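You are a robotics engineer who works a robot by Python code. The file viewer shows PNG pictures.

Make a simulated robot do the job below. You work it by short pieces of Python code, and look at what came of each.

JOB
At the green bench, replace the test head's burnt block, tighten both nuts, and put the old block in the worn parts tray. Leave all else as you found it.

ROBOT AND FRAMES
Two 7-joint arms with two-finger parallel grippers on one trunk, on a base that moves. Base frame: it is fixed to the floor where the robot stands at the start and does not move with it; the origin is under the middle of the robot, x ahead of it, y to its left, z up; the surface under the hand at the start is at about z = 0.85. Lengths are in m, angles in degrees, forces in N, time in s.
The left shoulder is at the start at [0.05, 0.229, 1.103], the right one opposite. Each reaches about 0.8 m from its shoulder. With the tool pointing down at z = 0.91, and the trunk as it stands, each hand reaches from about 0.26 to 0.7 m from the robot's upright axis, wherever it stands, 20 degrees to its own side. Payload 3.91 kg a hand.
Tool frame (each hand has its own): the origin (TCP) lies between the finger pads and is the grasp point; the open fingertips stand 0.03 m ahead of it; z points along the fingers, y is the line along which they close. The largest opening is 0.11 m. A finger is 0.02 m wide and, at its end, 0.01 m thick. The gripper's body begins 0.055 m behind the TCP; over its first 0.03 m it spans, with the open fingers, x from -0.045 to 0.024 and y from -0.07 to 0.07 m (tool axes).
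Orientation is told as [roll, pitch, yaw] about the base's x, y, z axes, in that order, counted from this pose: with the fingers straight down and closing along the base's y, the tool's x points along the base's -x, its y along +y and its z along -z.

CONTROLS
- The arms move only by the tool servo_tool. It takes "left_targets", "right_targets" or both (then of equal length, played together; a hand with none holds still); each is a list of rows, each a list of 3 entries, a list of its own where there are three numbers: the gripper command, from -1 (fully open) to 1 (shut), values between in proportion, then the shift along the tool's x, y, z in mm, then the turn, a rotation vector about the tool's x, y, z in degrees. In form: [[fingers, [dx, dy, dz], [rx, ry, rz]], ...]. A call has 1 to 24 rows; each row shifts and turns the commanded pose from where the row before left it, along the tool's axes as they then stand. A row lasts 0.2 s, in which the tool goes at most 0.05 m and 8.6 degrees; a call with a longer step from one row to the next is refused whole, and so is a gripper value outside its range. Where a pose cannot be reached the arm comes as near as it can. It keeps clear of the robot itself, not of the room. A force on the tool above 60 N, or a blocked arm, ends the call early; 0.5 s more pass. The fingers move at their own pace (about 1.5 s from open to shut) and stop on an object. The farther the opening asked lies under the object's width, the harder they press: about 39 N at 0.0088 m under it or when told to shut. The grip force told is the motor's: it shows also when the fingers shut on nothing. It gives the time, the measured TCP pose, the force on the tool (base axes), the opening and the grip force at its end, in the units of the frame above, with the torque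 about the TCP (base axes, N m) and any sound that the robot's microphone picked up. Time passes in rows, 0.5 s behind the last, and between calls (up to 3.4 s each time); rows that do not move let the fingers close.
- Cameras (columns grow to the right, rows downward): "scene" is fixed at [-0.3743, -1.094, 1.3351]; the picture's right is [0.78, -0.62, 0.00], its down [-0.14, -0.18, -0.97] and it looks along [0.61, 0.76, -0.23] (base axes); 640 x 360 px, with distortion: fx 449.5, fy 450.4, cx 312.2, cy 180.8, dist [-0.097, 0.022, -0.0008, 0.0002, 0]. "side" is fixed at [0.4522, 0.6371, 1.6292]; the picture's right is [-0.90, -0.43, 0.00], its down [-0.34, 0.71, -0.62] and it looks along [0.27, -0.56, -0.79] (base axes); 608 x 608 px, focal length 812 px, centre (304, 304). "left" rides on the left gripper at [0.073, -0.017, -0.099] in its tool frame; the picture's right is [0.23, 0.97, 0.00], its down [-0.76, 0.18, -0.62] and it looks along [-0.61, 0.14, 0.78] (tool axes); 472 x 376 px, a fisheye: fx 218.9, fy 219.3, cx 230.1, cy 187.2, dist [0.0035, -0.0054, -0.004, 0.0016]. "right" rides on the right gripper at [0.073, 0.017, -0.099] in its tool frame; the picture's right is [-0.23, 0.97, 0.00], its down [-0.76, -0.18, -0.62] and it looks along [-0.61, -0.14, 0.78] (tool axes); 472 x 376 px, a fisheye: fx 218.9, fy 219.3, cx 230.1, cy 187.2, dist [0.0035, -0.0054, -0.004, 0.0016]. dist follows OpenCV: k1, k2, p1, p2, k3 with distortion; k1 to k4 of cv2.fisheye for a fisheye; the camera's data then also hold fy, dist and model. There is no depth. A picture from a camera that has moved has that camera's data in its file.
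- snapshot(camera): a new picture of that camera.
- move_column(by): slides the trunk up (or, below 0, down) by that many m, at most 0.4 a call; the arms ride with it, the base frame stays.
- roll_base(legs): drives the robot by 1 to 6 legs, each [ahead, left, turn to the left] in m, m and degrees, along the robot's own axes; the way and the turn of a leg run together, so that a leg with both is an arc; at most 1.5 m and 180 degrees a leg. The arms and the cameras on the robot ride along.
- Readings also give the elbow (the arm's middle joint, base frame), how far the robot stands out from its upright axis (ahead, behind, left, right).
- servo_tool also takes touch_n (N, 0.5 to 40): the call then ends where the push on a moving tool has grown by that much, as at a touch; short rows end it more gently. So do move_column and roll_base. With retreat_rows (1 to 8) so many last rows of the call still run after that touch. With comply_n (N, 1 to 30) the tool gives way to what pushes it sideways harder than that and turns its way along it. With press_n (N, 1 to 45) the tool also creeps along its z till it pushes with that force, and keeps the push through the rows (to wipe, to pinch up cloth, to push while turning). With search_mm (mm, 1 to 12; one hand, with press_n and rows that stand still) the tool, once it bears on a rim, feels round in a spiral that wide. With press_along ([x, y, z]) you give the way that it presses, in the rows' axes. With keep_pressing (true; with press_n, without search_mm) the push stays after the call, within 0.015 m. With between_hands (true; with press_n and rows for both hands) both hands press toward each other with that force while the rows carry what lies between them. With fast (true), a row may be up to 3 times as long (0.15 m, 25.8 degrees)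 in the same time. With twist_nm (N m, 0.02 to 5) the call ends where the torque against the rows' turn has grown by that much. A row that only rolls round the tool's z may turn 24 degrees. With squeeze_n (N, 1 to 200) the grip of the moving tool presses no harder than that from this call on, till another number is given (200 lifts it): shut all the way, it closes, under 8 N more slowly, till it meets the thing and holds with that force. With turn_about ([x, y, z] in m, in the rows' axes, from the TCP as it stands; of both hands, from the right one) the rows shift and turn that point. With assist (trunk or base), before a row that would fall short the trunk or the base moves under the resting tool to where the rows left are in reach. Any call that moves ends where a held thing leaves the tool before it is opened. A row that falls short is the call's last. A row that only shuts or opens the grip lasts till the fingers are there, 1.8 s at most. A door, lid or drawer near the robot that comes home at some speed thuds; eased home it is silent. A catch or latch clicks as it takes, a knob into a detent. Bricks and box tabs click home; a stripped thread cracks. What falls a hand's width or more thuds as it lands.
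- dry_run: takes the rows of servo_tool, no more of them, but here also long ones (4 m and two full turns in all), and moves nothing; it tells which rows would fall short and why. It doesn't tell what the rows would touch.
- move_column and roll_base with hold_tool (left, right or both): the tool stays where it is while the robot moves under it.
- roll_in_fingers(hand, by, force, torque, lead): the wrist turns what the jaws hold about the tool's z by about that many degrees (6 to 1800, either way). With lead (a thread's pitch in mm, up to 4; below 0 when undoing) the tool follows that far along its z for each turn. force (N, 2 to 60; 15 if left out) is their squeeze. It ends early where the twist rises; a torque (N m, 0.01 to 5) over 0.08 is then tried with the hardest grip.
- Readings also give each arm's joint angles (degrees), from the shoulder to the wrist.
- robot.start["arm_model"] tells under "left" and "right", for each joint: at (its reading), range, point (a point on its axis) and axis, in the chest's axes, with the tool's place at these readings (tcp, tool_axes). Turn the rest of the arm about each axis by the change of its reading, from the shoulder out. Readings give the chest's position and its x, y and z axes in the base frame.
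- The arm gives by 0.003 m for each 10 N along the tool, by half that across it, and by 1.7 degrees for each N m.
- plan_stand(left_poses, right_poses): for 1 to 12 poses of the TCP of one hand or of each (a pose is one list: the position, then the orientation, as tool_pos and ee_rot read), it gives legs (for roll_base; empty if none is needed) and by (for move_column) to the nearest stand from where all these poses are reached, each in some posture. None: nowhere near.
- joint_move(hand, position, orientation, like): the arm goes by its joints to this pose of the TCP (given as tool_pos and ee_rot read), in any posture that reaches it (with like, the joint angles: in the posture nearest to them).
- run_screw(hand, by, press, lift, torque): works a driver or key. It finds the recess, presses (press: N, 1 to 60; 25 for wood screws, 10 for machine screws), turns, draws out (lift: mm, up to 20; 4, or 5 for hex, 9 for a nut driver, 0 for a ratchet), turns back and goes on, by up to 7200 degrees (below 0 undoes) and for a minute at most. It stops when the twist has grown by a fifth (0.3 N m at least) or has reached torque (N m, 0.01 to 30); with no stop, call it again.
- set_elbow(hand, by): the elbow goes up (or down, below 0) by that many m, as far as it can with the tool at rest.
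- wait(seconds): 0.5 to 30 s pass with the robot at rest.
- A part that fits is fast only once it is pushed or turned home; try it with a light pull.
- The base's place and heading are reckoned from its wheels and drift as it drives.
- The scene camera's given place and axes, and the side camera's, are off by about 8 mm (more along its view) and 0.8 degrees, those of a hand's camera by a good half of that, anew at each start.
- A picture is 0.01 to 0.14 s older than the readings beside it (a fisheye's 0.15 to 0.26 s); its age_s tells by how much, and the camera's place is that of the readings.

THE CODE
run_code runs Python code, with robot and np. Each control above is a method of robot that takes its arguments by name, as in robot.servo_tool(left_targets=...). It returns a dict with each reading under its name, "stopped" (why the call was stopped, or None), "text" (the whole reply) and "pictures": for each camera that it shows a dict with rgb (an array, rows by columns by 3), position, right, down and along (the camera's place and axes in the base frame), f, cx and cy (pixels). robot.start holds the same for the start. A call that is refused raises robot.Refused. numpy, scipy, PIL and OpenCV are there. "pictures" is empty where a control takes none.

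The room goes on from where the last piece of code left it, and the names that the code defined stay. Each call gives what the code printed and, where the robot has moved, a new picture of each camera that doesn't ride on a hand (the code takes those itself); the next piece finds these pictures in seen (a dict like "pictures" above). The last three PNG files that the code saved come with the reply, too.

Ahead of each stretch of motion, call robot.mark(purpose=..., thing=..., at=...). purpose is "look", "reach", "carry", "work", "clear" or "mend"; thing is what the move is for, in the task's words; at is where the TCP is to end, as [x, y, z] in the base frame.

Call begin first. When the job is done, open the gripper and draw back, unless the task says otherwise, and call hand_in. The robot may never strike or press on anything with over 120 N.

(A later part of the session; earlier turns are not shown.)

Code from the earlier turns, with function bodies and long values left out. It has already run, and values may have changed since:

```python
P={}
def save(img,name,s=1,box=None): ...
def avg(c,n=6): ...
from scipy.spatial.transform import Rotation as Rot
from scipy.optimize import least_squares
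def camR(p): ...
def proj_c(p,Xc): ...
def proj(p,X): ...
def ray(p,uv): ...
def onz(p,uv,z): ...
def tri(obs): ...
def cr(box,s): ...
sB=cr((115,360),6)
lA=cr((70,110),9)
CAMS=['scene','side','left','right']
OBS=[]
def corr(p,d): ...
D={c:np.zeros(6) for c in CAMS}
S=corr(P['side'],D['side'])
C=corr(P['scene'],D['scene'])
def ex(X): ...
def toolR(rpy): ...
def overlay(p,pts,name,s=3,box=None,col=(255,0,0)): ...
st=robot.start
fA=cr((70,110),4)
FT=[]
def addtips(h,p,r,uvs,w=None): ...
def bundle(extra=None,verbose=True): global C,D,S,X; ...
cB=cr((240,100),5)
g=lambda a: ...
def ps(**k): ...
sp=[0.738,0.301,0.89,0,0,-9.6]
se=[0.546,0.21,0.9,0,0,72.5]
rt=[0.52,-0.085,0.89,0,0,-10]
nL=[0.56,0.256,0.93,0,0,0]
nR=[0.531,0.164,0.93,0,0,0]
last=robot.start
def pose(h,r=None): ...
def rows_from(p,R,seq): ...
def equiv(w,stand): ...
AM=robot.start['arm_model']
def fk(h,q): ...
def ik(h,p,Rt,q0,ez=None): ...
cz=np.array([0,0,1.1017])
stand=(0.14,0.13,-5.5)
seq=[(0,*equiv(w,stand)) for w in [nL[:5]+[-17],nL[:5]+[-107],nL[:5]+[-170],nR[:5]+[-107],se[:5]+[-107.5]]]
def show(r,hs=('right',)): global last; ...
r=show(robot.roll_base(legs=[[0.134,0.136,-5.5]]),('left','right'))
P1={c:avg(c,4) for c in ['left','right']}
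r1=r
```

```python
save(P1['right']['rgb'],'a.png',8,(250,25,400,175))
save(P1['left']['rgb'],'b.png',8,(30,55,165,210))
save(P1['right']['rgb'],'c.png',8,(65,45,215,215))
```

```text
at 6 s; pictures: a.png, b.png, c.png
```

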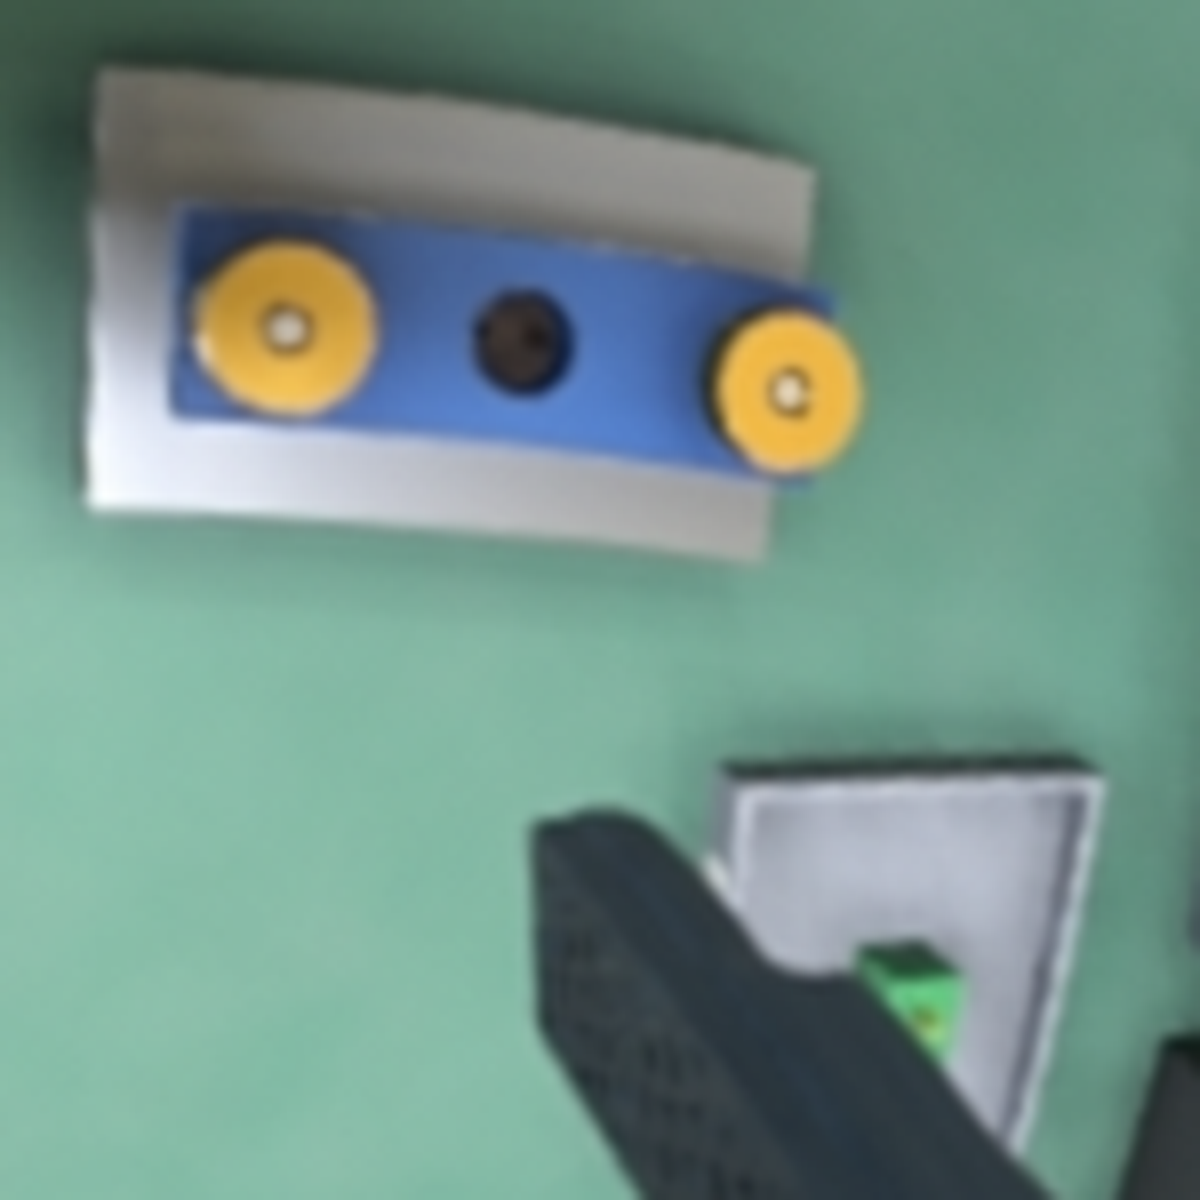

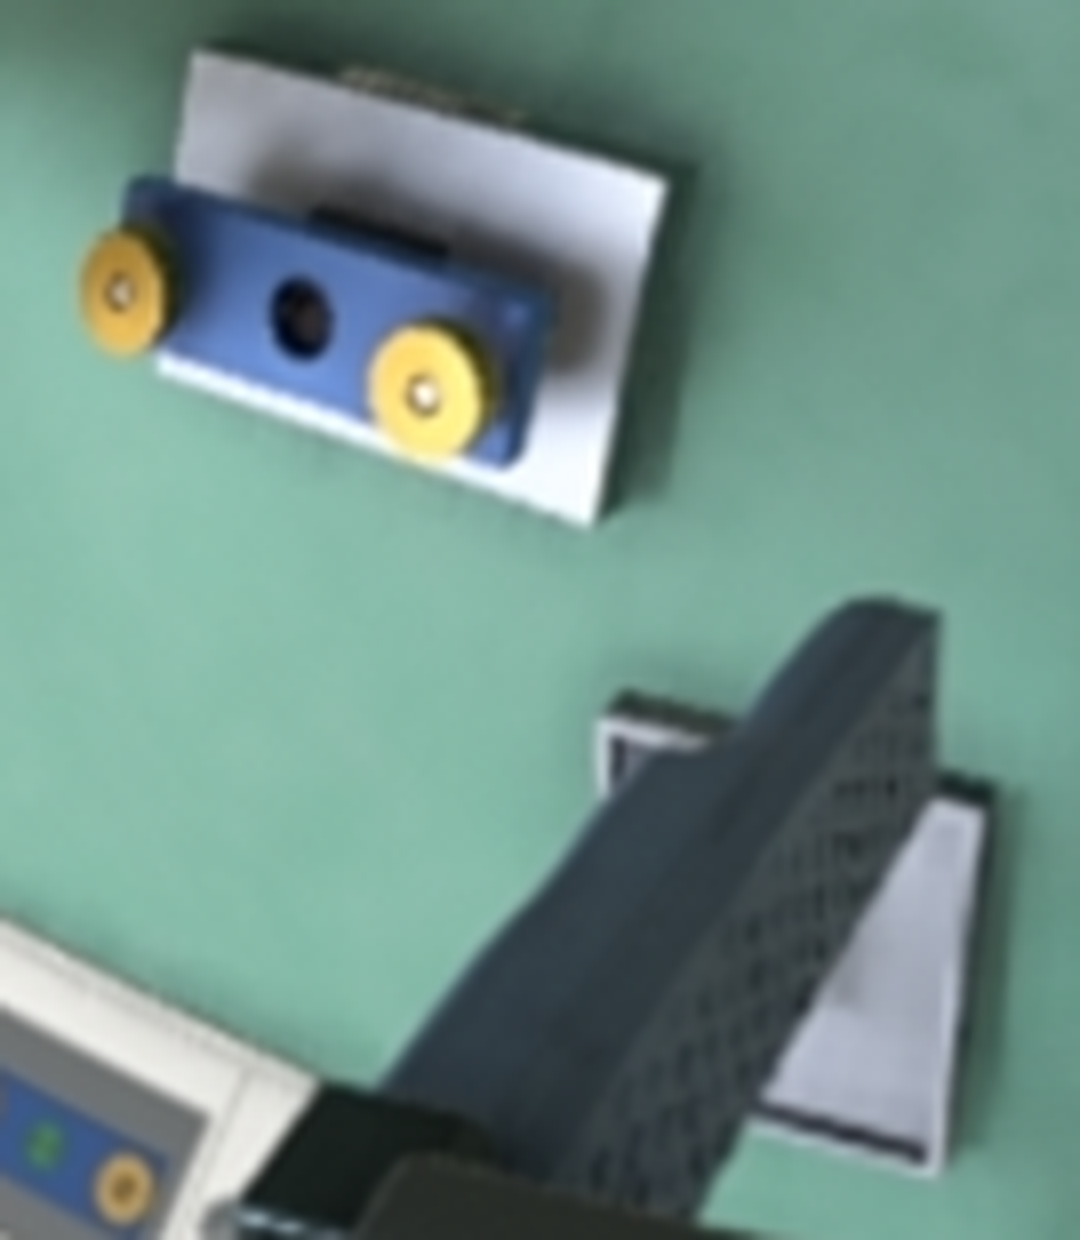

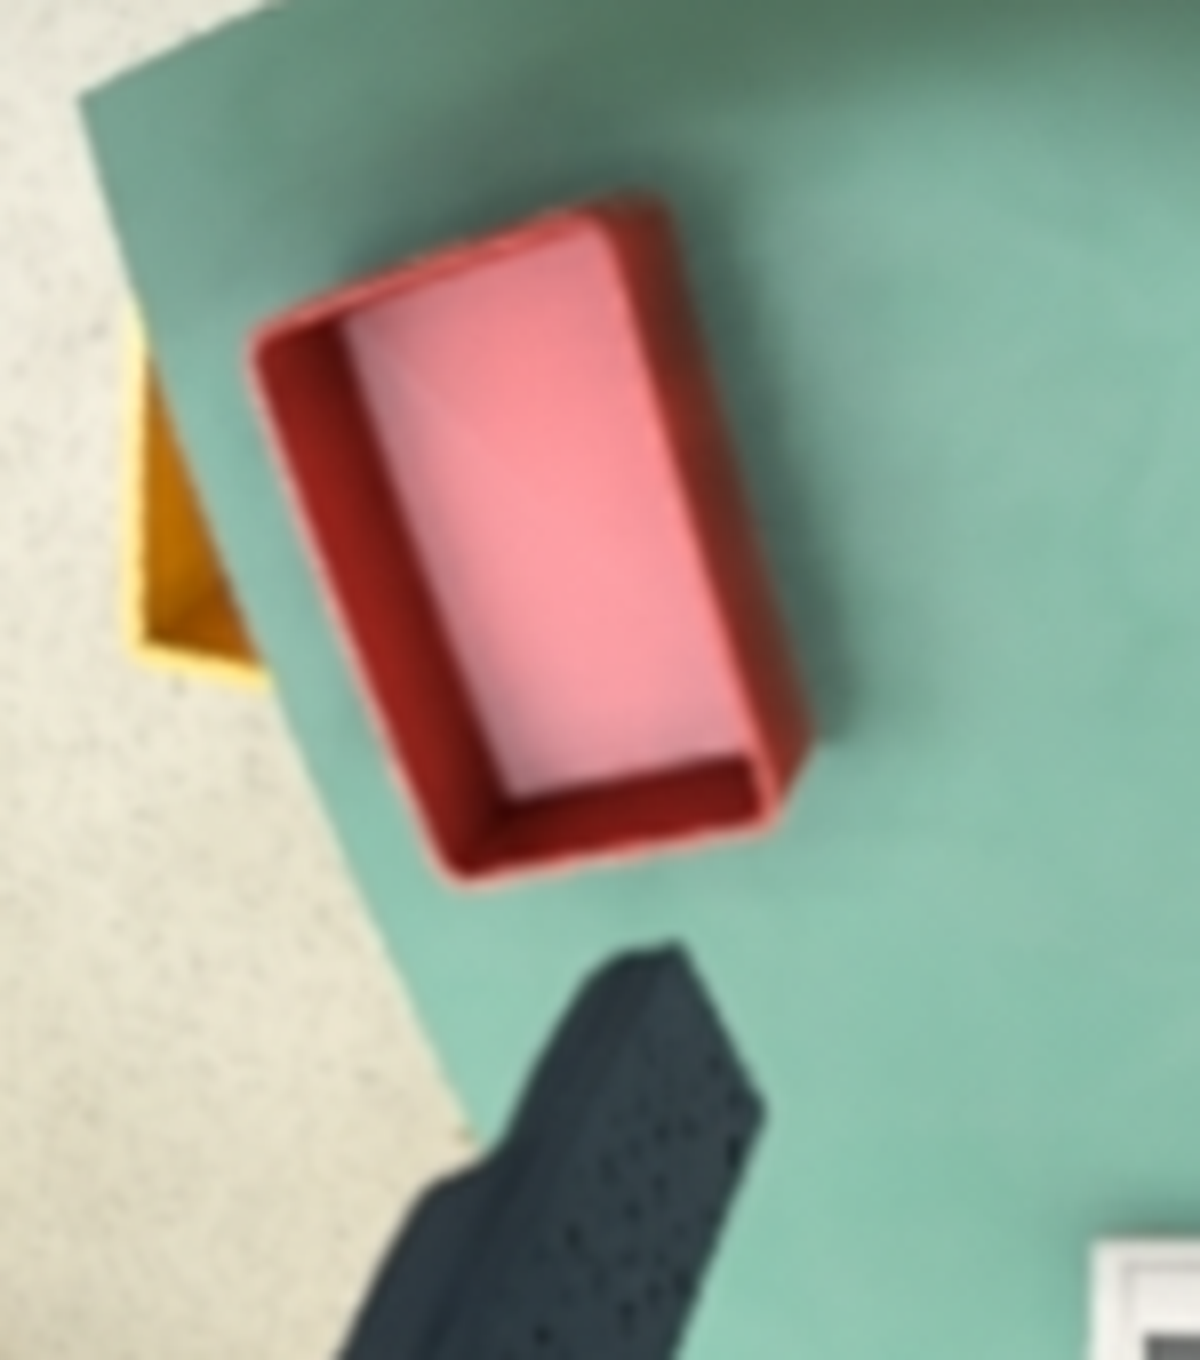

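```python
r1A=cr((250,25),8); l1A=cr((30,55),8); r1B=cr((65,45),8)
def add(c,p,d,s=0.5):
    for k,uv in d.items(): OBS.append((k,c,p,np.array(uv),s))
add('right',P1['right'],{'nutR':r1A(287,329),'nutL':r1A(790,391),'hole':r1A(524,342),'baseNR':r1A(97,65),'baseNL':r1A(817,167),'baseFL':r1A(767,562),'baseFR':r1A(86,512),'barNR':r1A(180,205),'barNL':r1A(838,288),'trayNR':r1A(737,783),'trayNL':r1A(1106,773),'blkNL':r1A(963,977),'corner':r1B(77,98),'cardR':r1B(1090,1240)})
add('right',P1['right'],{'redNL':r1B(603,197),'redNR':r1B(240,340),'redFR':r1B(447,897),'redFL':r1B(787,830)},0.7)
add('left',P1['left'],{'nutR':l1A(121,291),'nutL':l1A(424,394),'hole':l1A(302,319),'baseNR':l1A(194,50),'baseNL':l1A(668,180),'baseFL':l1A(594,528),'baseFR':l1A(155,374),'barNR':l1A(127,182),'barNL':l1A(545,302),'trayNR':l1A(598,714),'trayNL':l1A(985,805),'trayFL':l1A(943,1178)})
add('side',P['side'],{'trayFL':sB(56,507),'blkNL':sB(565,531)})
add('side',P['side'],{'cardR':np.array([981,661])/3-.5},0.7)
add('scene',P['scene'],{'corner':cB(378,752),'cardR':cB(722,563)},0.7)
add('right',P['right'],{'corner':np.array([268,172])/2-.5},0.7)
OLD=set(id(p) for p in P.values())
ODO=np.zeros(3)
def wcorr(p,t,rv,about=None):
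    q=dict(p); R=Rot.from_rotvec(rv).as_matrix(); a=p['position'] if about is None else about
    q['position']=a+R@(p['position']-a)+t
    for k in('right','down','along'): q[k]=R@p[k]
    return q
def bundle(extra=None,verbose=True):
    global D,X,S,C,ODO,PC
    names=sorted(set(o[0] for o in OBS))
    pics={}
    for o in OBS: pics.setdefault(id(o[2]),(o[1],o[2],[]))[2].append(o)
    hp=[k for k,v in pics.items() if v[0] in('left','right')]
    X0=[tri([(corr(o[2],D[o[1]]),o[3]) for o in OBS if o[0]==n])[0] for n in names]
    n0=27+6*len(hp)
    x0=np.concatenate([np.concatenate([D[c] for c in CAMS]),ODO,np.zeros(6*len(hp)),np.ravel(X0)])
    def cam(x,k):
        c,p,_=pics[k]; i=CAMS.index(c); q=corr(p,x[6*i:6*i+6])
        if k in hp: j=27+6*hp.index(k); q=wcorr(q,x[j:j+3],x[j+3:j+6])
        if k in OLD or c in('scene','side'): q=wcorr(q,np.array([x[24],x[25],0]),[0,0,x[26]],np.zeros(3))
        return q
    def f(x):
        d={c:x[6*i:6*i+6] for i,c in enumerate(CAMS)}; XX=dict(zip(names,x[n0:].reshape(-1,3)))
        r=[]
        for k,(c,p,os) in pics.items():
            r+=list(((proj(cam(x,k),np.array([XX[o[0]] for o in os]))-np.array([o[3] for o in os]))/np.array([[o[4]] for o in os])).ravel())
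        for c,p,Y,uv in FT: r+=list((proj(corr(p,d[c]),Y)[0]-uv)/1.0)
        for c in CAMS:
            k=1 if c in('scene','side') else 0.6
            r+=list(d[c][:3]/(np.array([.005,.005,.012])*k))+list(d[c][3:]/(np.radians(0.5)*k))
        r+=list(x[24:27]/[.004,.004,.005])+list((x[27:n0].reshape(-1,6)/np.array([.0005]*3+[.001]*3)).ravel())
        if extra: r+=extra(XX)
        return np.array(r)
    s=least_squares(f,x0,x_scale=1e-3,method='lm',max_nfev=6*len(x0))
    D={c:s.x[6*i:6*i+6] for i,c in enumerate(CAMS)}; X=dict(zip(names,s.x[n0:].reshape(-1,3))); ODO=s.x[24:27]
    cov=np.linalg.inv(s.jac.T@s.jac); sd=np.sqrt(np.diag(cov))[n0:].reshape(-1,3)
    PC={k:cam(s.x,k) for k in pics}
    S=PC[id(P['side'])]; C=PC[id(P['scene'])]
    if verbose:
        for c in CAMS: print(c,D[c][:3]*1000,np.degrees(D[c][3:]))
        print('odo',ODO)
        for n,e in zip(names,sd): print(n,X[n],np.round(e*1000,1))
        oo=[o for v in pics.values() for o in v[2]]
        rr=s.fun[:2*len(OBS)].reshape(-1,2)
        print('rms',np.sqrt((rr**2).mean()),[(o[0],o[1],np.round(q*o[4],1)) for o,q in zip(oo,rr) if np.abs(q).max()>2])
        print('tips',s.fun[2*len(OBS):2*len(OBS)+2*len(FT)].round(1))
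bundle(ex)
```

```text
scene [-0.9928 -0.362   2.5546] [-0.3694 -0.1052  0.0608]
side [-1.8514  3.5443  1.6688] [ 0.5506 -0.3933 -0.0983]
left [ 4.5818 -0.3883 -3.8541] [ 0.1796  0.2596 -0.1735]
right [-1.1053 -2.8269 11.0422] [ 0.0266 -0.1525  0.1727]
odo [0.0011 0.0003 0.003 ]
barNL [0.5468 0.2797 0.8955] [1.1 0.9 1.6]
barNR [0.5092 0.1561 0.8954] [1.  0.9 1.6]
baseFL [0.6114 0.2705 0.864 ] [1.3 0.9 1.7]
baseFR [0.5673 0.1272 0.864 ] [1.2 1.  1.7]
baseNL [0.5261 0.2972 0.864 ] [1.1 0.9 1.7]
baseNR [0.4821 0.1539 0.864 ] [1.  1.  1.7]
blkNL [0.7262 0.3181 0.8714] [1.7 1.2 2.3]
cardR [ 0.7675 -0.0584  0.8471] [2.2 2.1 2.6]
corner [ 0.3747 -0.1622  0.8427] [1.7 2.2 2.4]
hole [0.5469 0.2121 0.8957] [1.  0.9 1.6]
nutL [0.561  0.2583 0.9115] [1.1 0.9 1.6]
nutR [0.5324 0.1661 0.9114] [1.  0.9 1.6]
redFL [ 0.6065 -0.0602  0.8847] [1.5 1.6 1.8]
redFR [ 0.5914 -0.1473  0.8847] [1.6 2.  1.8]
redNL [ 0.4687 -0.0345  0.8847] [1.2 1.4 1.8]
redNR [ 0.4547 -0.1226  0.8846] [1.3 1.8 1.8]
trayFL [0.8135 0.3488 0.8605] [3.2 1.8 4.5]
trayNL [0.6847 0.3702 0.8595] [1.6 1.1 2. ]
trayNR [0.6666 0.2612 0.8594] [1.4 1.  2. ]
rms 0.5585565123009507 [('barNR', 'right', array([1.2, 0.5]))]
tips [ 0.4 -1.   0.2  1.1  0.4 -0.8 -0.6  0.6 -0.2 -1.3  0.6  0.9 -0.5 -0.6  0.2  1.1]
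at 6 s; pictures: none, as the robot has not moved
```

```python
from scipy.interpolate import splprep,splev
CMD={'right':[np.array([0.546,0.0848,1.1232]),-5.1,0.11],'left':[np.array([0.5326,0.4981,1.1238]),-5.0,0.11]}
gw=lambda w:1-2*w/0.11
def rounded(pts,rad):
    pts=[np.array(p,float) for p in pts]; out=[pts[0]]
    for a,b,c in zip(pts,pts[1:],pts[2:]):
        r1=min(rad,np.linalg.norm(b-a)*0.5); r2=min(rad,np.linalg.norm(c-b)*0.5)
        s=b+(a-b)/np.linalg.norm(a-b)*r1; e=b+(c-b)/np.linalg.norm(c-b)*r2
        out+=[(1-t)**2*s+2*t*(1-t)*b+t*t*e for t in np.linspace(0,1,15)]
    return np.array(out+[pts[-1]])
def plan(h,wps,yaw=None,w=None,step=0.028,rad=0.04,wspan=(0,1),yspan=(0,1),n=None,hold=0):
    p0,y0,w0=CMD[h]; yaw=y0 if yaw is None else yaw; w=w0 if w is None else w
    c=rounded([p0]+list(wps),rad); d=np.r_[0,np.cumsum(np.linalg.norm(np.diff(c,axis=0),axis=1))]; L=d[-1]
    n=n or max(2,int(np.ceil(L/step))+1)
    while True:
        v=np.minimum(1,np.minimum(np.arange(n)+.6,n-np.arange(n)-.4)/2.2); s=np.cumsum(v)/v.sum()
        fy=np.clip((s-yspan[0])/(yspan[1]-yspan[0]),0,1)
        if np.abs(np.diff(np.r_[0,fy])*(yaw-y0)).max()<=8.4 and (np.diff(np.r_[0,s])*L).max()<0.048: break
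        n+=1
    fw=np.clip((s-wspan[0])/(wspan[1]-wspan[0]),0,1)
    seq=[(gw(w0+(w-w0)*b),np.array([np.interp(t*L,d,c[:,k]) for k in range(3)]),toolR([0,0,y0+(yaw-y0)*a])) for t,a,b in zip(s,fy,fw)]
    seq+=[seq[-1]]*hold
    return rows_from(p0,toolR([0,0,y0]),seq),[np.array(wps[-1],float),yaw,w]
def sync(h,r):
    CMD[h][0]=np.array(r[h+'_tool_pos']); y=r[h+'_ee_rot'][2]; CMD[h][1]=y+360*round((CMD[h][1]-y)/360)
def go(h,wps,yaw=None,w=None,kw={},**k):
    rows,end=plan(h,wps,yaw,w,**k)
    for i in range(0,len(rows),24):
        r=robot.servo_tool(**{h+'_targets':rows[i:i+24]},**kw)
        if r['stopped']: break
    show(r,(h,))
    CMD[h]=end
    if r['stopped']: sync(h,r)
    print('rows',len(rows),'cmd',CMD[h],'err mm',(np.array(r[h+'_tool_pos'])-end[0])*1000)
    return r
robot.mark(purpose='reach',thing='first nut',at=[0.5324,0.1661,0.929])
r=go('right',[[0.5324,0.1661,1.01],[0.5324,0.1661,0.962]],yaw=-60,w=0.05)
p2=avg('right',4); r2=r
overlay(corr(p2,D['right']),list(X.values()),'a.png',3)
```

```text
time: 8.1
right_tool_pos: [0.5314, 0.1655, 0.9626]
right_ee_rot: [-0.1, -0.2, -60.1]
right_ft_force: [-1.4, -0.3, 0.7]
right_ft_torque: [-0.04, 0.0, 0.01]
right_width: 0.0496
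right_grasp_force: 0.0
right_joint angles: [101.8, 0.8, -93.9, 87.2, -78.0, 87.0, -39.2]
right_elbow: [0.467, -0.1271, 1.1654]
right joints allow a turn about the tool's z of: [240.0, -130.0]
robot x, y, heading: [0.1313, 0.1198, -5.1]
chest position: [0.1311, 0.1167, 1.1025]
stops so far: 1
rows 9 cmd [array([0.5324, 0.1661, 0.962 ]), -60, 0.05] err mm [-1.  -0.6  0.6]
at 8 s; pictures: scene, side, a.png
```

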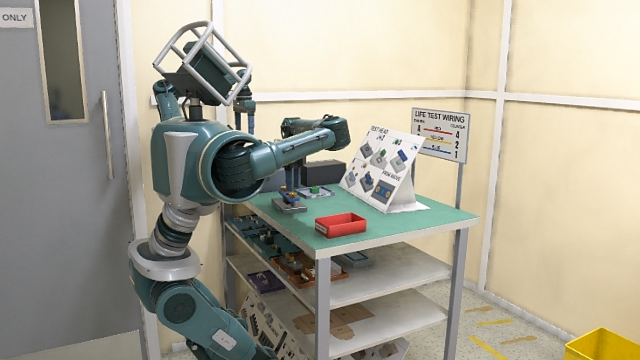

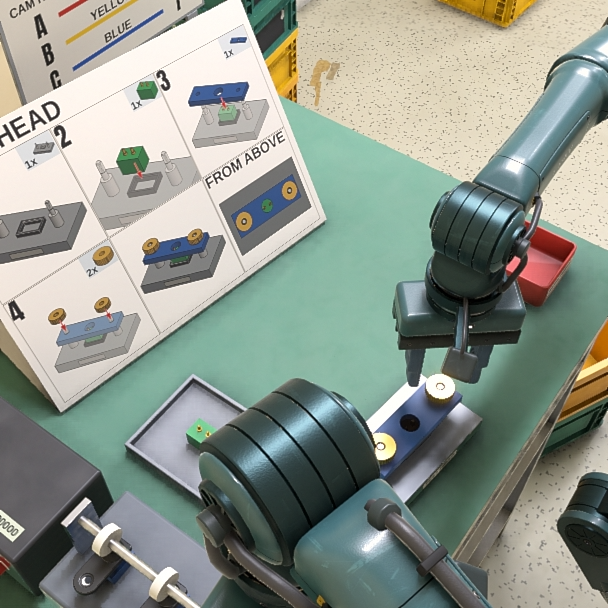

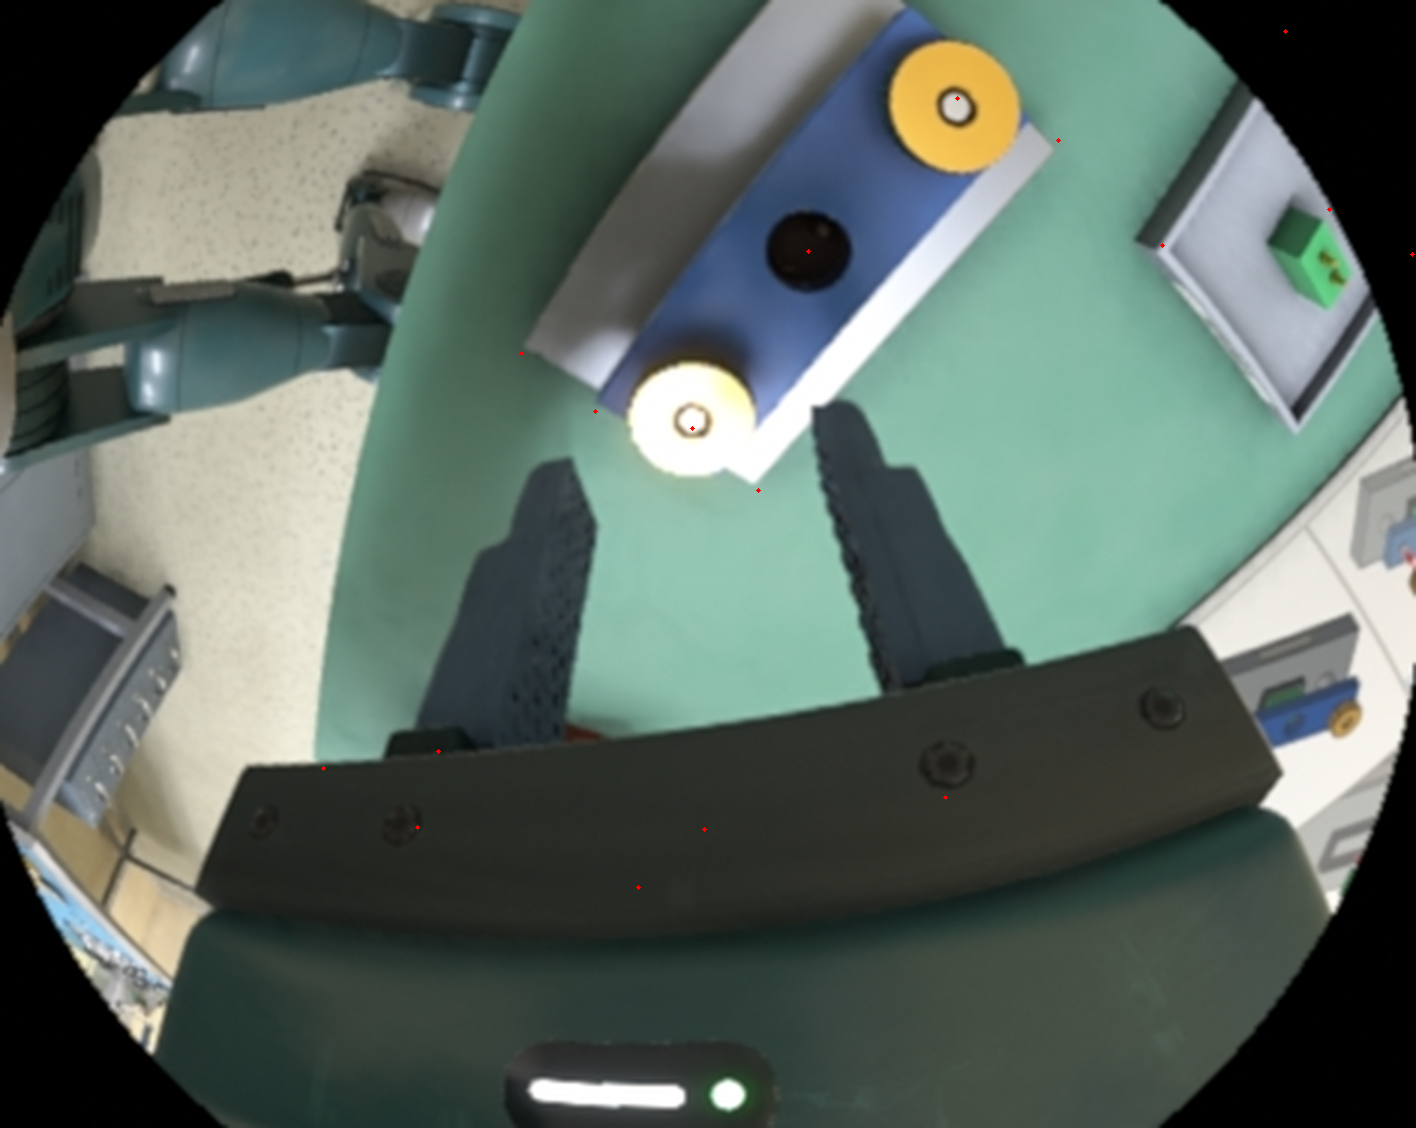

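```python
save(g(p2['rgb']),'a.png',7,(165,0,360,185))
pl2=avg('left',4); ps2=avg('side',4); pc2=avg('scene',4)
save(g(pl2['rgb']),'b.png',9,(0,55,130,175))
save(g(ps2['rgb']),'c.png',8,(380,320,510,440))
```

```text
at 8 s; pictures: a.png, b.png, c.png
```

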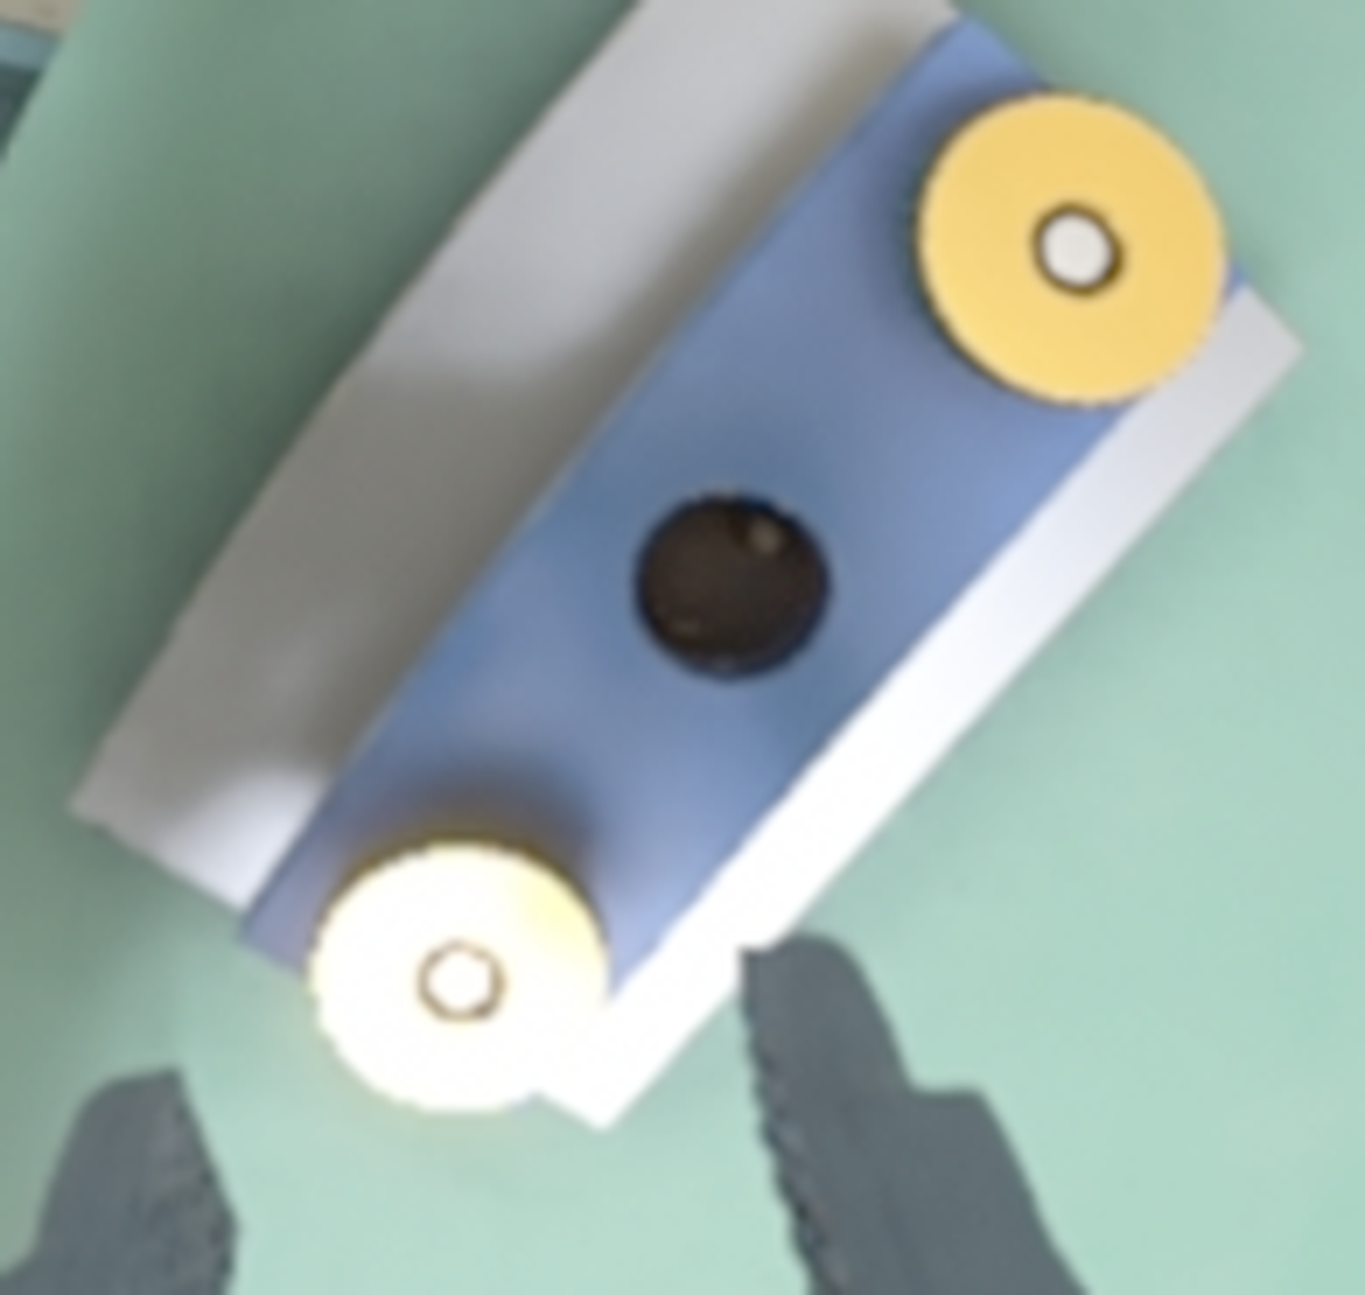

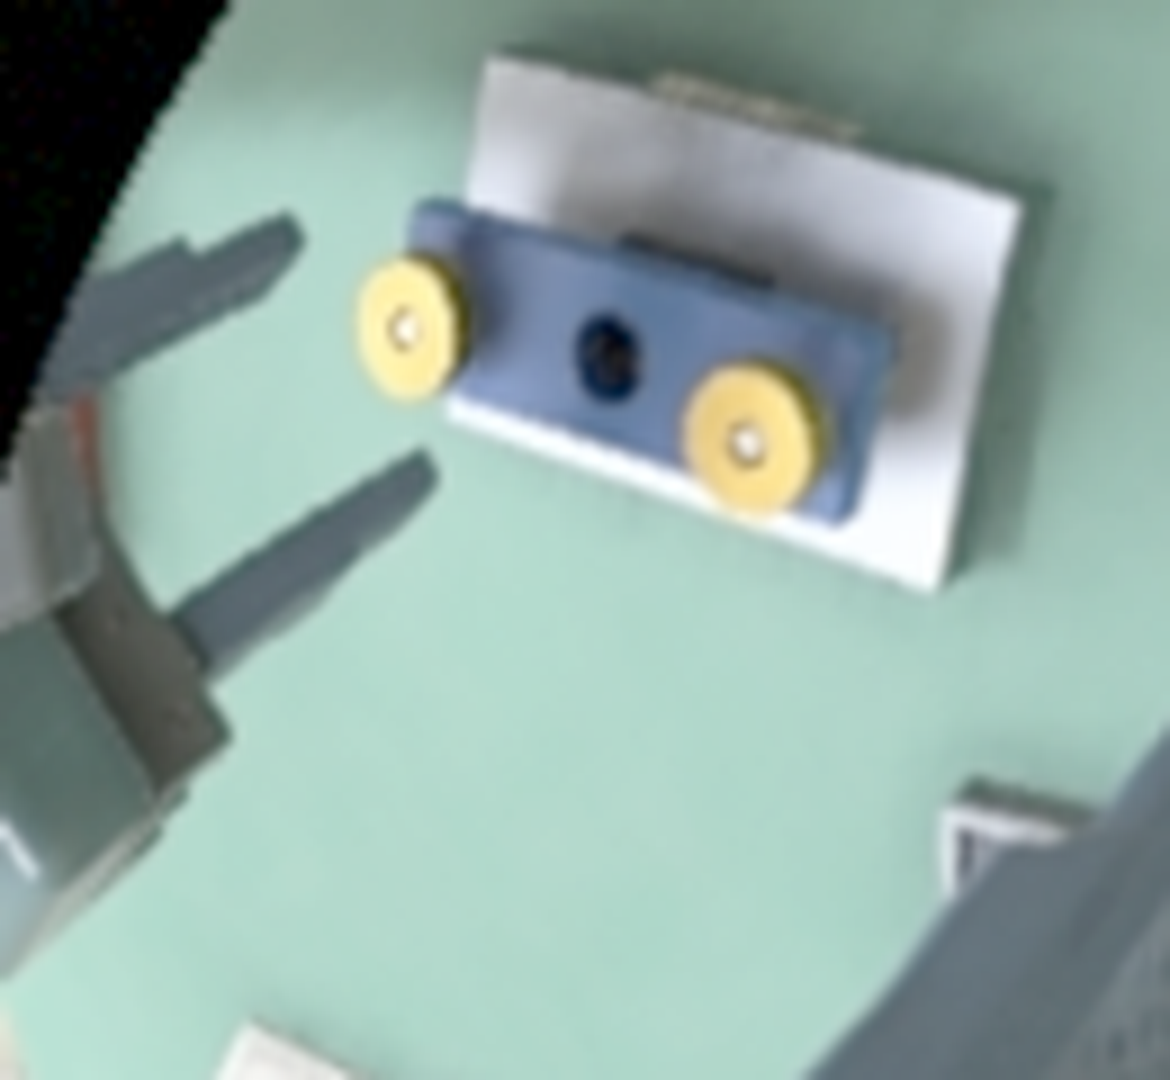

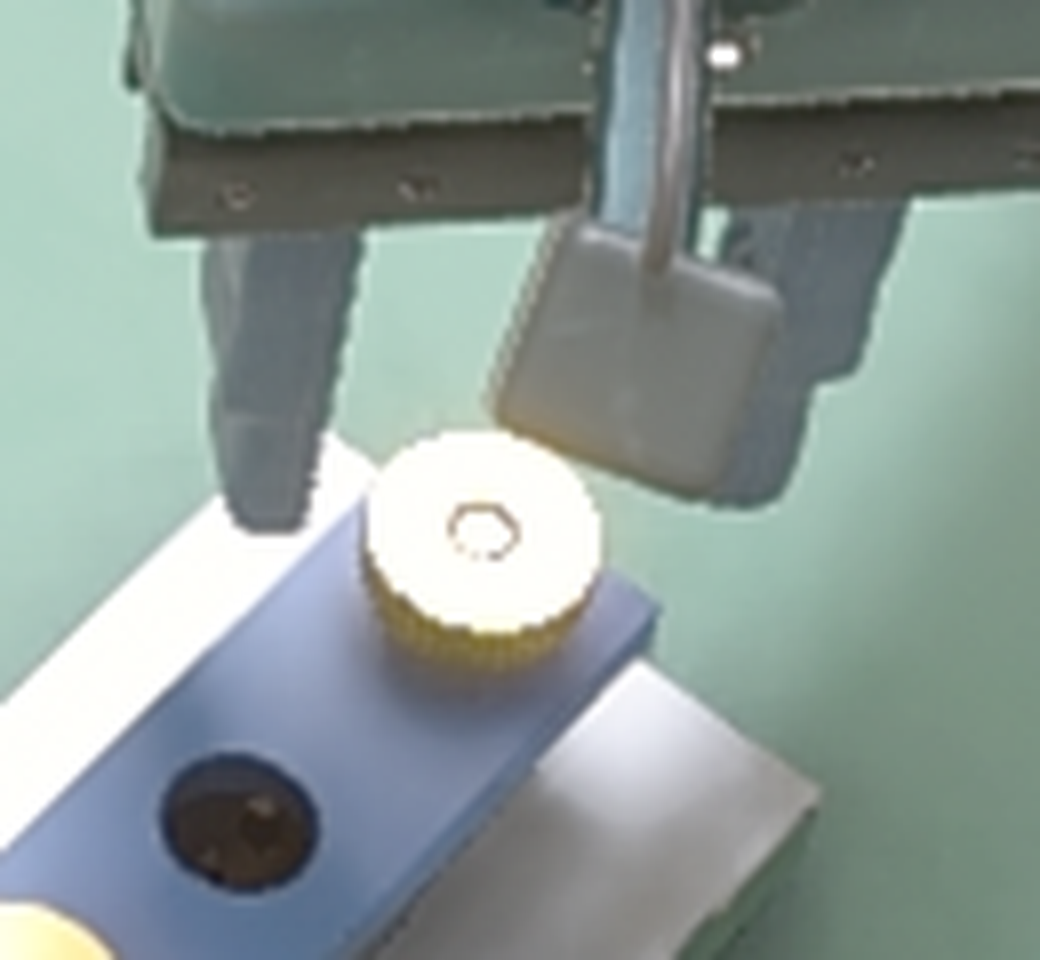

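```python
r2A=cr((165,0),7); l2A=cr((0,55),9); s2A=cr((380,320),8); f3=cr((0,0),3)
add('right',p2,{'nutR':r2A(461,981),'nutL':r2A(1077,249),'hole':r2A(733,585),'baseNR':r2A(65,805),'baseFL':r2A(1307,348),'baseFR':r2A(604,1132),'barNR':r2A(235,936),'barNL':r2A(964,12),'trayNR':f3(1153,250),'corner':f3(314,756)})
OBS.pop()  # corner hidden by the gripper
add('right',p2,{'tA':r2A(742,948),'tB':r2A(178,1068),'tC':r2A(238,1225)})
add('left',P1['left'],{'tA':l2A(425,448),'tB':l2A(307,240),'tC':l2A(265,298)},0.7)
add('side',P['side'],{'tA':s2A(305,533)},0.7)
FT0=list(FT); FT.clear()
bundle(ex)
t,R=pose('right',r2)
for k in ['tA','tB','tC','nutR']: print(k,R.T@(X[k]-t)*1000)
print(np.linalg.norm(X['nutL']-X['nutR']),np.linalg.norm(X['baseNL']-X['baseNR']),np.linalg.norm(X['baseFR']-X['baseNR']),np.linalg.norm(X['barNL']-X['barNR']))
```

```text
scene [ 0.526  -0.666  -7.8171] [-0.3859 -0.1219 -0.0913]
side [-4.8382  3.3851 -6.0796] [ 0.5962 -0.3172 -0.1266]
left [ 5.2116  1.4907 -6.0831] [0.2389 0.353  0.107 ]
right [-2.6928 -1.0239  7.5259] [ 0.0354 -0.1728  0.0133]
odo [-0.001   0.0015 -0.0004]
barNL [0.5469 0.2797 0.8947] [1.1 1.1 3.2]
barNR [0.5074 0.1557 0.8945] [1.1 1.  3.2]
baseFL [0.6119 0.2697 0.8628] [1.1 1.1 3.3]
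baseFR [0.5661 0.1257 0.8627] [1.1 1.  3.3]
baseNL [0.5254 0.2975 0.8628] [1.2 1.2 3.3]
baseNR [0.4801 0.1535 0.8628] [1.2 1.1 3.3]
blkNL [0.7274 0.3183 0.871 ] [1.6 1.4 3.7]
cardR [ 0.7678 -0.0615  0.8474] [2.  1.9 4. ]
corner [ 0.3715 -0.1669  0.8425] [1.8 2.1 3.6]
hole [0.5463 0.2117 0.8949] [1.1 1.  3.2]
nutL [0.561  0.2579 0.9107] [1.1 1.1 3.2]
nutR [0.5312 0.1655 0.9106] [1.1 1.  3.2]
redFL [ 0.6057 -0.0637  0.8846] [1.5 1.5 3.3]
redFR [ 0.5902 -0.1517  0.8846] [1.6 1.8 3.3]
redNL [ 0.4665 -0.0376  0.8845] [1.4 1.4 3.3]
redNR [ 0.4522 -0.1267  0.8844] [1.6 1.7 3.3]
tA [0.5514 0.1858 0.9288] [1.2 1.4 3.8]
tB [0.5053 0.1595 0.9311] [1.2 2.5 4.6]
tC [0.5145 0.1456 0.9339] [1.2 3.5 5.3]
trayFL [0.8165 0.3482 0.8581] [3.  2.2 5.5]
trayNL [0.6859 0.3707 0.8579] [1.4 1.5 3.5]
trayNR [0.6672 0.2601 0.8577] [1.3 1.1 3.5]
rms 0.7801891132870018 [('tA', 'side', array([-0.7, -2. ])), ('barNR', 'right', array([1.4, 0.1])), ('baseNR', 'right', array([0.6, 1.1])), ('barNR', 'right', array([0.6, 1.1]))]
tips []
tA [ 7.7189 27.4767 33.686 ]
tB [  7.9481 -25.5344  31.535 ]
tC [ -8.7349 -24.5246  28.8104]
nutR [ 0.2822 -0.093  52.0008]
0.09712260509594887 0.15095619608884753 0.09033415182708145 0.13007684502075148
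at 8 s; pictures: none, as the robot has not moved
```

```python
OBS[:]=[o for o in OBS if not(o[0]=='tA' and o[1]=='side')]
def addtips(h,p,r,uvs,w=None):
    R=toolR(r[h+'_ee_rot']); t=np.array(r[h+'_tool_pos']); w=w or r[h+'_width']
    for (sx,sy),uv in uvs.items(): FT.append((h,p,t+R@np.array([sx*.0088,sy*w/2,.03]),uv))
FT.clear()
addtips('left',P['left'],st,{(1,-1):lA(700,190),(-1,-1):lA(693,395),(1,1):fA(921,211),(-1,1):fA(884,290)})
addtips('right',P['right'],st,{(1,-1):r1B(680,938),(-1,-1):r1B(768,1110),(1,1):r1A(532,823),(-1,1):r1A(536,1022)})
addtips('right',p2,r2,{(1,1):r2A(742,948),(1,-1):r2A(178,1068),(-1,-1):r2A(238,1225)},0.05)
bundle(ex)
for k in ['tA','tB','tC','nutR']: print(k,R.T@(X[k]-t)*1000)
q=PC[id(p2)]; print('pic shift',(q['position']-corr(p2,D['right'])['position'])*1000)
print(np.linalg.norm(X['nutL']-X['nutR']),np.linalg.norm(X['baseNL']-X['baseNR']),np.linalg.norm(X['baseFR']-X['baseNR']),np.linalg.norm(X['barNL']-X['barNR']))
print(R.T@(p2['position']-t), R.T@p2['along'])
```

```text
scene [ 0.9169 -0.1844 -5.0888] [-0.444  -0.1318 -0.0786]
side [-4.2085  5.9113 -1.6158] [ 0.6585 -0.3369 -0.1589]
left [ 4.2931 -0.1546 -3.3107] [0.2623 0.3433 0.0229]
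right [-2.2295 -1.4714 10.3492] [ 0.1579 -0.1651 -0.0424]
odo [-0.0006  0.0013 -0.0005]
barNL [0.5474 0.2791 0.8926] [0.7 0.6 1.1]
barNR [0.5081 0.1554 0.8924] [0.6 0.7 1.1]
baseFL [0.6122 0.2692 0.8608] [0.8 0.7 1.2]
baseFR [0.5666 0.1256 0.8608] [0.7 0.8 1.2]
baseNL [0.5259 0.2968 0.8608] [0.7 0.7 1.2]
baseNR [0.4808 0.1531 0.8608] [0.6 0.7 1.2]
blkNL [0.7272 0.3177 0.8689] [1.3 1.  1.9]
cardR [ 0.7679 -0.0612  0.8452] [1.8 1.8 2.3]
corner [ 0.3725 -0.1667  0.8409] [1.4 1.8 2.2]
hole [0.5468 0.2112 0.8928] [0.6 0.6 1.2]
nutL [0.5615 0.2573 0.9086] [0.6 0.6 1.1]
nutR [0.5318 0.1651 0.9085] [0.6 0.7 1.2]
redFL [ 0.6062 -0.0634  0.8825] [1.2 1.3 1.5]
redFR [ 0.5909 -0.1512  0.8825] [1.3 1.6 1.5]
redNL [ 0.4674 -0.0374  0.8825] [1.  1.2 1.5]
redNR [ 0.4532 -0.1264  0.8824] [1.1 1.5 1.5]
tA [0.552  0.1853 0.9277] [1.2 1.4 3.3]
tB [0.5061 0.1589 0.9287] [0.6 2.3 3.6]
tC [0.5153 0.145  0.9315] [0.6 3.3 4.5]
trayFL [0.8159 0.3477 0.8563] [2.8 1.8 4.4]
trayNL [0.6858 0.3698 0.8558] [1.1 0.8 1.5]
trayNR [0.6673 0.2596 0.8556] [1.  0.7 1.5]
rms 0.7430784135904014 [('barNR', 'right', array([1.4, 0.1])), ('barNR', 'right', array([0.6, 1. ]))]
tips [-0.   0.6 -0.1 -0.2 -0.1  0.2  0.2 -0.8  2.3 -0.9  1.3 -2.1  1.6 -0.2  1.7 -0.9 -2.9  1.9 -1.3  1.1 -1.4  0.9]
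tA [ 7.0282 27.7735 34.8306]
tB [  7.011  -25.1853  33.9014]
tC [ -9.6036 -24.1338  31.1362]
nutR [-0.3576  0.2737 54.1468]
pic shift [0.0969 0.1772 0.7497]
0.09687925642393838 0.15058013024758335 0.09005907272345941 0.129759130785393
[ 0.0726  0.0193 -0.0984] [-0.6053 -0.1401  0.7837]
at 8 s; pictures: none, as the robot has not moved
```

```python
rs=robot.snapshot(camera='right'); print(rs['text'], rs.keys()); print(rs['pictures']['right']['position'],p2['position'])
for h in ['left','right']:
  for r_,p_ in [(st,P[h]),(r1,P1[h])]:
    t_,R_=pose(h,r_); print(h,R_.T@(p_['position']-t_),R_.T@p_['along'],R_.T@p_['right'])
print(pl2['position'],P1['left']['position'],r2['left_tool_pos'])
def fkw(h,r):
    t,R,_=fk(h,r[h+'_joint angles']); A=np.array(r['chest axes']).T; 
    return np.array(r['chest position'])+A@t
print(r2['chest axes'],fkw('right',r2),fkw('right',r1),fkw('left',r1),fkw('right',st))
```

```text
taken dict_keys(['stopped', 'text', 'taken', 'pictures'])
[0.5119 0.2384 1.0607] [0.5119 0.2384 1.0607]
left [ 0.0729 -0.0177 -0.0995] [-0.6071  0.1427  0.7818] [0.2292 0.9734 0.0002]
left [ 0.0742 -0.0171 -0.101 ] [-0.6066  0.143   0.782 ] [ 0.2285  0.9735 -0.0008]
right [ 0.0729  0.0172 -0.1001] [-0.6069 -0.1431  0.7818] [-0.227   0.9739  0.002 ]
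right [ 0.0728  0.0173 -0.0994] [-0.6084 -0.1397  0.7812] [-0.2254  0.9743 -0.0012]
[0.4572 0.4876 1.2248] [0.4572 0.4875 1.2248] [0.5326, 0.4982, 1.1238]
[[0.9963, -0.086, 0.0], [0.086, 0.9963, -0.0001], [0.0, 0.0001, 1.0]] [0.5329 0.1661 0.9626] [0.5462 0.0848 1.1235] [0.5327 0.4989 1.1243] [0.417  0.0041 1.1226]
at 8 s; pictures: none, as the robot has not moved
```

```python
MNT={}
for h,s in [('left',-1),('right',1)]:
    al=np.array([-0.6067,-0.1427*s,0.782]); al/=np.linalg.norm(al); ri=np.array([-0.229*s,0.9734,0]); ri-=al*(al@ri); ri/=np.linalg.norm(ri)
    MNT[h]=(np.array([0.0729,0.0172*s,-0.0995]),np.array([ri,np.cross(al,ri),al]).T)
def setpose(h,p,t,yaw):
    R=toolR([0,0,yaw]); p['position']=np.array(t)+R@MNT[h][0]; p['right'],p['down'],p['along']=(R@MNT[h][1]).T; p['t']=np.array(t); p['yaw']=yaw; return p
def implied(h,p): R=camR(p)@MNT[h][1].T; return p['position']-R@MNT[h][0]
for h in ['left','right']:
    for r_,p_,y_ in [(st,P[h],0),(r1,P1[h],-5.03)]:
        t_=(implied(h,p_)+pose(h,r_)[0]+fkw(h,r_))/3; print(h,t_); setpose(h,p_,t_,y_)
print(implied('right',p2))
setpose('right',p2,[0.5325,0.1661,0.9622],-60)
def addtips(h,p,w,uvs):
    for (sx,sy),uv in uvs.items(): FT.append((h,p,p['t']+toolR([0,0,p['yaw']])@np.array([sx*.0088,sy*w/2,.03]),uv))
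FT.clear()
addtips('left',P['left'],.11,{(1,-1):lA(700,190),(-1,-1):lA(693,395),(1,1):fA(921,211),(-1,1):fA(884,290)})
addtips('right',P['right'],.11,{(1,-1):r1B(680,938),(-1,-1):r1B(768,1110),(1,1):r1A(532,823),(-1,1):r1A(536,1022)})
addtips('right',p2,.05,{(1,1):r2A(742,948),(1,-1):r2A(178,1068),(-1,-1):r2A(238,1225)})
bundle(ex)
t=p2['t']
for k in ['tA','tB','tC','nutR']: print(k,R.T@(X[k]-t)*1000)
q=PC[id(p2)]; print('pic shift',(q['position']-corr(p2,D['right'])['position'])*1000)
```

```text
left [0.3673 0.4154 1.1243]
left [0.5322 0.4984 1.1245]
right [0.4166 0.004  1.1232]
right [0.5462 0.085  1.1233]
[0.5335 0.1666 0.9613]
scene [-0.0496 -0.9162 -0.2274] [-0.4439 -0.1274 -0.0739]
side [-3.5345  5.9771  0.3912] [ 0.6531 -0.3378 -0.1418]
left [ 3.9675 -0.0959 -3.3382] [0.293  0.281  0.0437]
right [-1.0476 -1.9633 10.5114] [ 0.1064 -0.1655 -0.0611]
odo [-0.0003  0.0019 -0.0016]
barNL [0.5476 0.279  0.8935] [0.7 0.6 1.1]
barNR [0.5083 0.1558 0.8933] [0.6 0.7 1.1]
baseFL [0.6122 0.2691 0.8618] [0.8 0.7 1.2]
baseFR [0.5665 0.126  0.8618] [0.7 0.8 1.2]
baseNL [0.5262 0.2967 0.8618] [0.7 0.7 1.2]
baseNR [0.4811 0.1536 0.8618] [0.6 0.7 1.2]
blkNL [0.7269 0.3172 0.8697] [1.3 1.  1.9]
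cardR [ 0.7669 -0.0605  0.8463] [1.7 1.8 2.3]
corner [ 0.3728 -0.1646  0.842 ] [1.4 1.8 2.2]
hole [0.5469 0.2114 0.8937] [0.6 0.6 1.2]
nutL [0.5616 0.2573 0.9094] [0.6 0.6 1.1]
nutR [0.5319 0.1655 0.9093] [0.6 0.7 1.2]
redFL [ 0.6057 -0.0621  0.8835] [1.2 1.3 1.5]
redFR [ 0.5903 -0.1496  0.8835] [1.3 1.6 1.5]
redNL [ 0.4675 -0.0361  0.8835] [1.  1.2 1.5]
redNR [ 0.4532 -0.1246  0.8834] [1.1 1.5 1.5]
tA [0.5521 0.1855 0.9283] [1.2 1.4 3.3]
tB [0.5062 0.1593 0.9296] [0.6 2.2 3.6]
tC [0.5154 0.1455 0.9324] [0.6 3.3 4.4]
trayFL [0.8155 0.3468 0.8567] [2.8 1.8 4.3]
trayNL [0.6856 0.3692 0.8568] [1.1 0.8 1.5]
trayNR [0.6671 0.2594 0.8566] [1.  0.7 1.5]
rms 0.7326521911207766 [('barNR', 'right', array([1.4, 0.1]))]
tips [ 0.   0.7 -0.1 -0.1 -0.1  0.1  0.2 -0.9  0.2  0.4 -0.6 -0.8  0.2  0.4  0.4 -0.2 -1.2  0.8  0.7  0.   0.6 -0.3]
tA [ 7.1338 26.6925 33.8146]
tB [  7.3075 -26.0969  32.6369]
tC [ -9.2305 -25.0585  29.8567]
nutR [-0.0581 -0.7236 52.8679]
pic shift [0.2064 0.2015 0.6365]
at 8 s; pictures: none, as the robot has not moved
```

```python
NR=np.array([0.532,0.1656]); NL=np.array([0.5615,0.2572])
r=go('right',[[*NR,0.928]],w=0.04,step=0.015)
def grip(h,w,n=1,**kw):
    r=robot.servo_tool(**{h+'_targets':[[gw(w),[0,0,0],[0,0,0]]]*n},**kw); CMD[h][2]=w; return show(r,(h,))
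def snap(h,n=3):
    p=avg(h,n); return setpose(h,p,CMD[h][0],CMD[h][1])
p3=snap('right')
r=grip('right',0,3)
p4=snap('right')
save(g(p3['rgb']),'a.png',5,(140,40,360,250)); save(g(p4['rgb']),'b.png',5,(140,40,360,250))
save(g(avg('scene')['rgb']),'c.png',14,(255,165,335,225))
```

```text
time: 9.1
right_tool_pos: [0.5331, 0.1675, 0.9319]
right_ee_rot: [0.0, -0.1, -60.1]
right_ft_force: [-0.4, -0.3, 10.3]
right_ft_torque: [0.0, 0.02, 0.0]
right_width: 0.0415
right_grasp_force: 0.4
right_joint angles: [98.9, 0.6, -96.3, 87.8, -80.7, 84.2, -38.7]
right_elbow: [0.4679, -0.1273, 1.1506]
right joints allow a turn about the tool's z of: [240.0, -130.0]
robot x, y, heading: [0.1313, 0.1198, -5.1]
chest position: [0.1306, 0.1158, 1.1031]
stops so far: 1
rows 4 cmd [array([0.532 , 0.1656, 0.928 ]), -60, 0.04] err mm [1.1 1.9 3.9]
time: 10.3
right_tool_pos: [0.5313, 0.1664, 0.9313]
right_ee_rot: [0.1, 0.1, -59.9]
right_ft_force: [-1.2, -1.5, 11.6]
right_mean force: [-1.33, -0.82, 11.42]
right_ft_torque: [-0.07, 0.1, 0.0]
right_width: 0.0284
right_grasp_force: 38.8
right_joint angles: [99.0, 0.8, -96.2, 88.1, -80.8, 84.1, -38.5]
right_elbow: [0.4672, -0.1249, 1.1485]
right joints allow a turn about the tool's z of: [240.0, -130.0]
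robot x, y, heading: [0.1313, 0.1198, -5.1]
chest position: [0.1307, 0.1157, 1.1028]
stops so far: 1
at 10 s; pictures: scene, side, a.png, b.png, c.png
```

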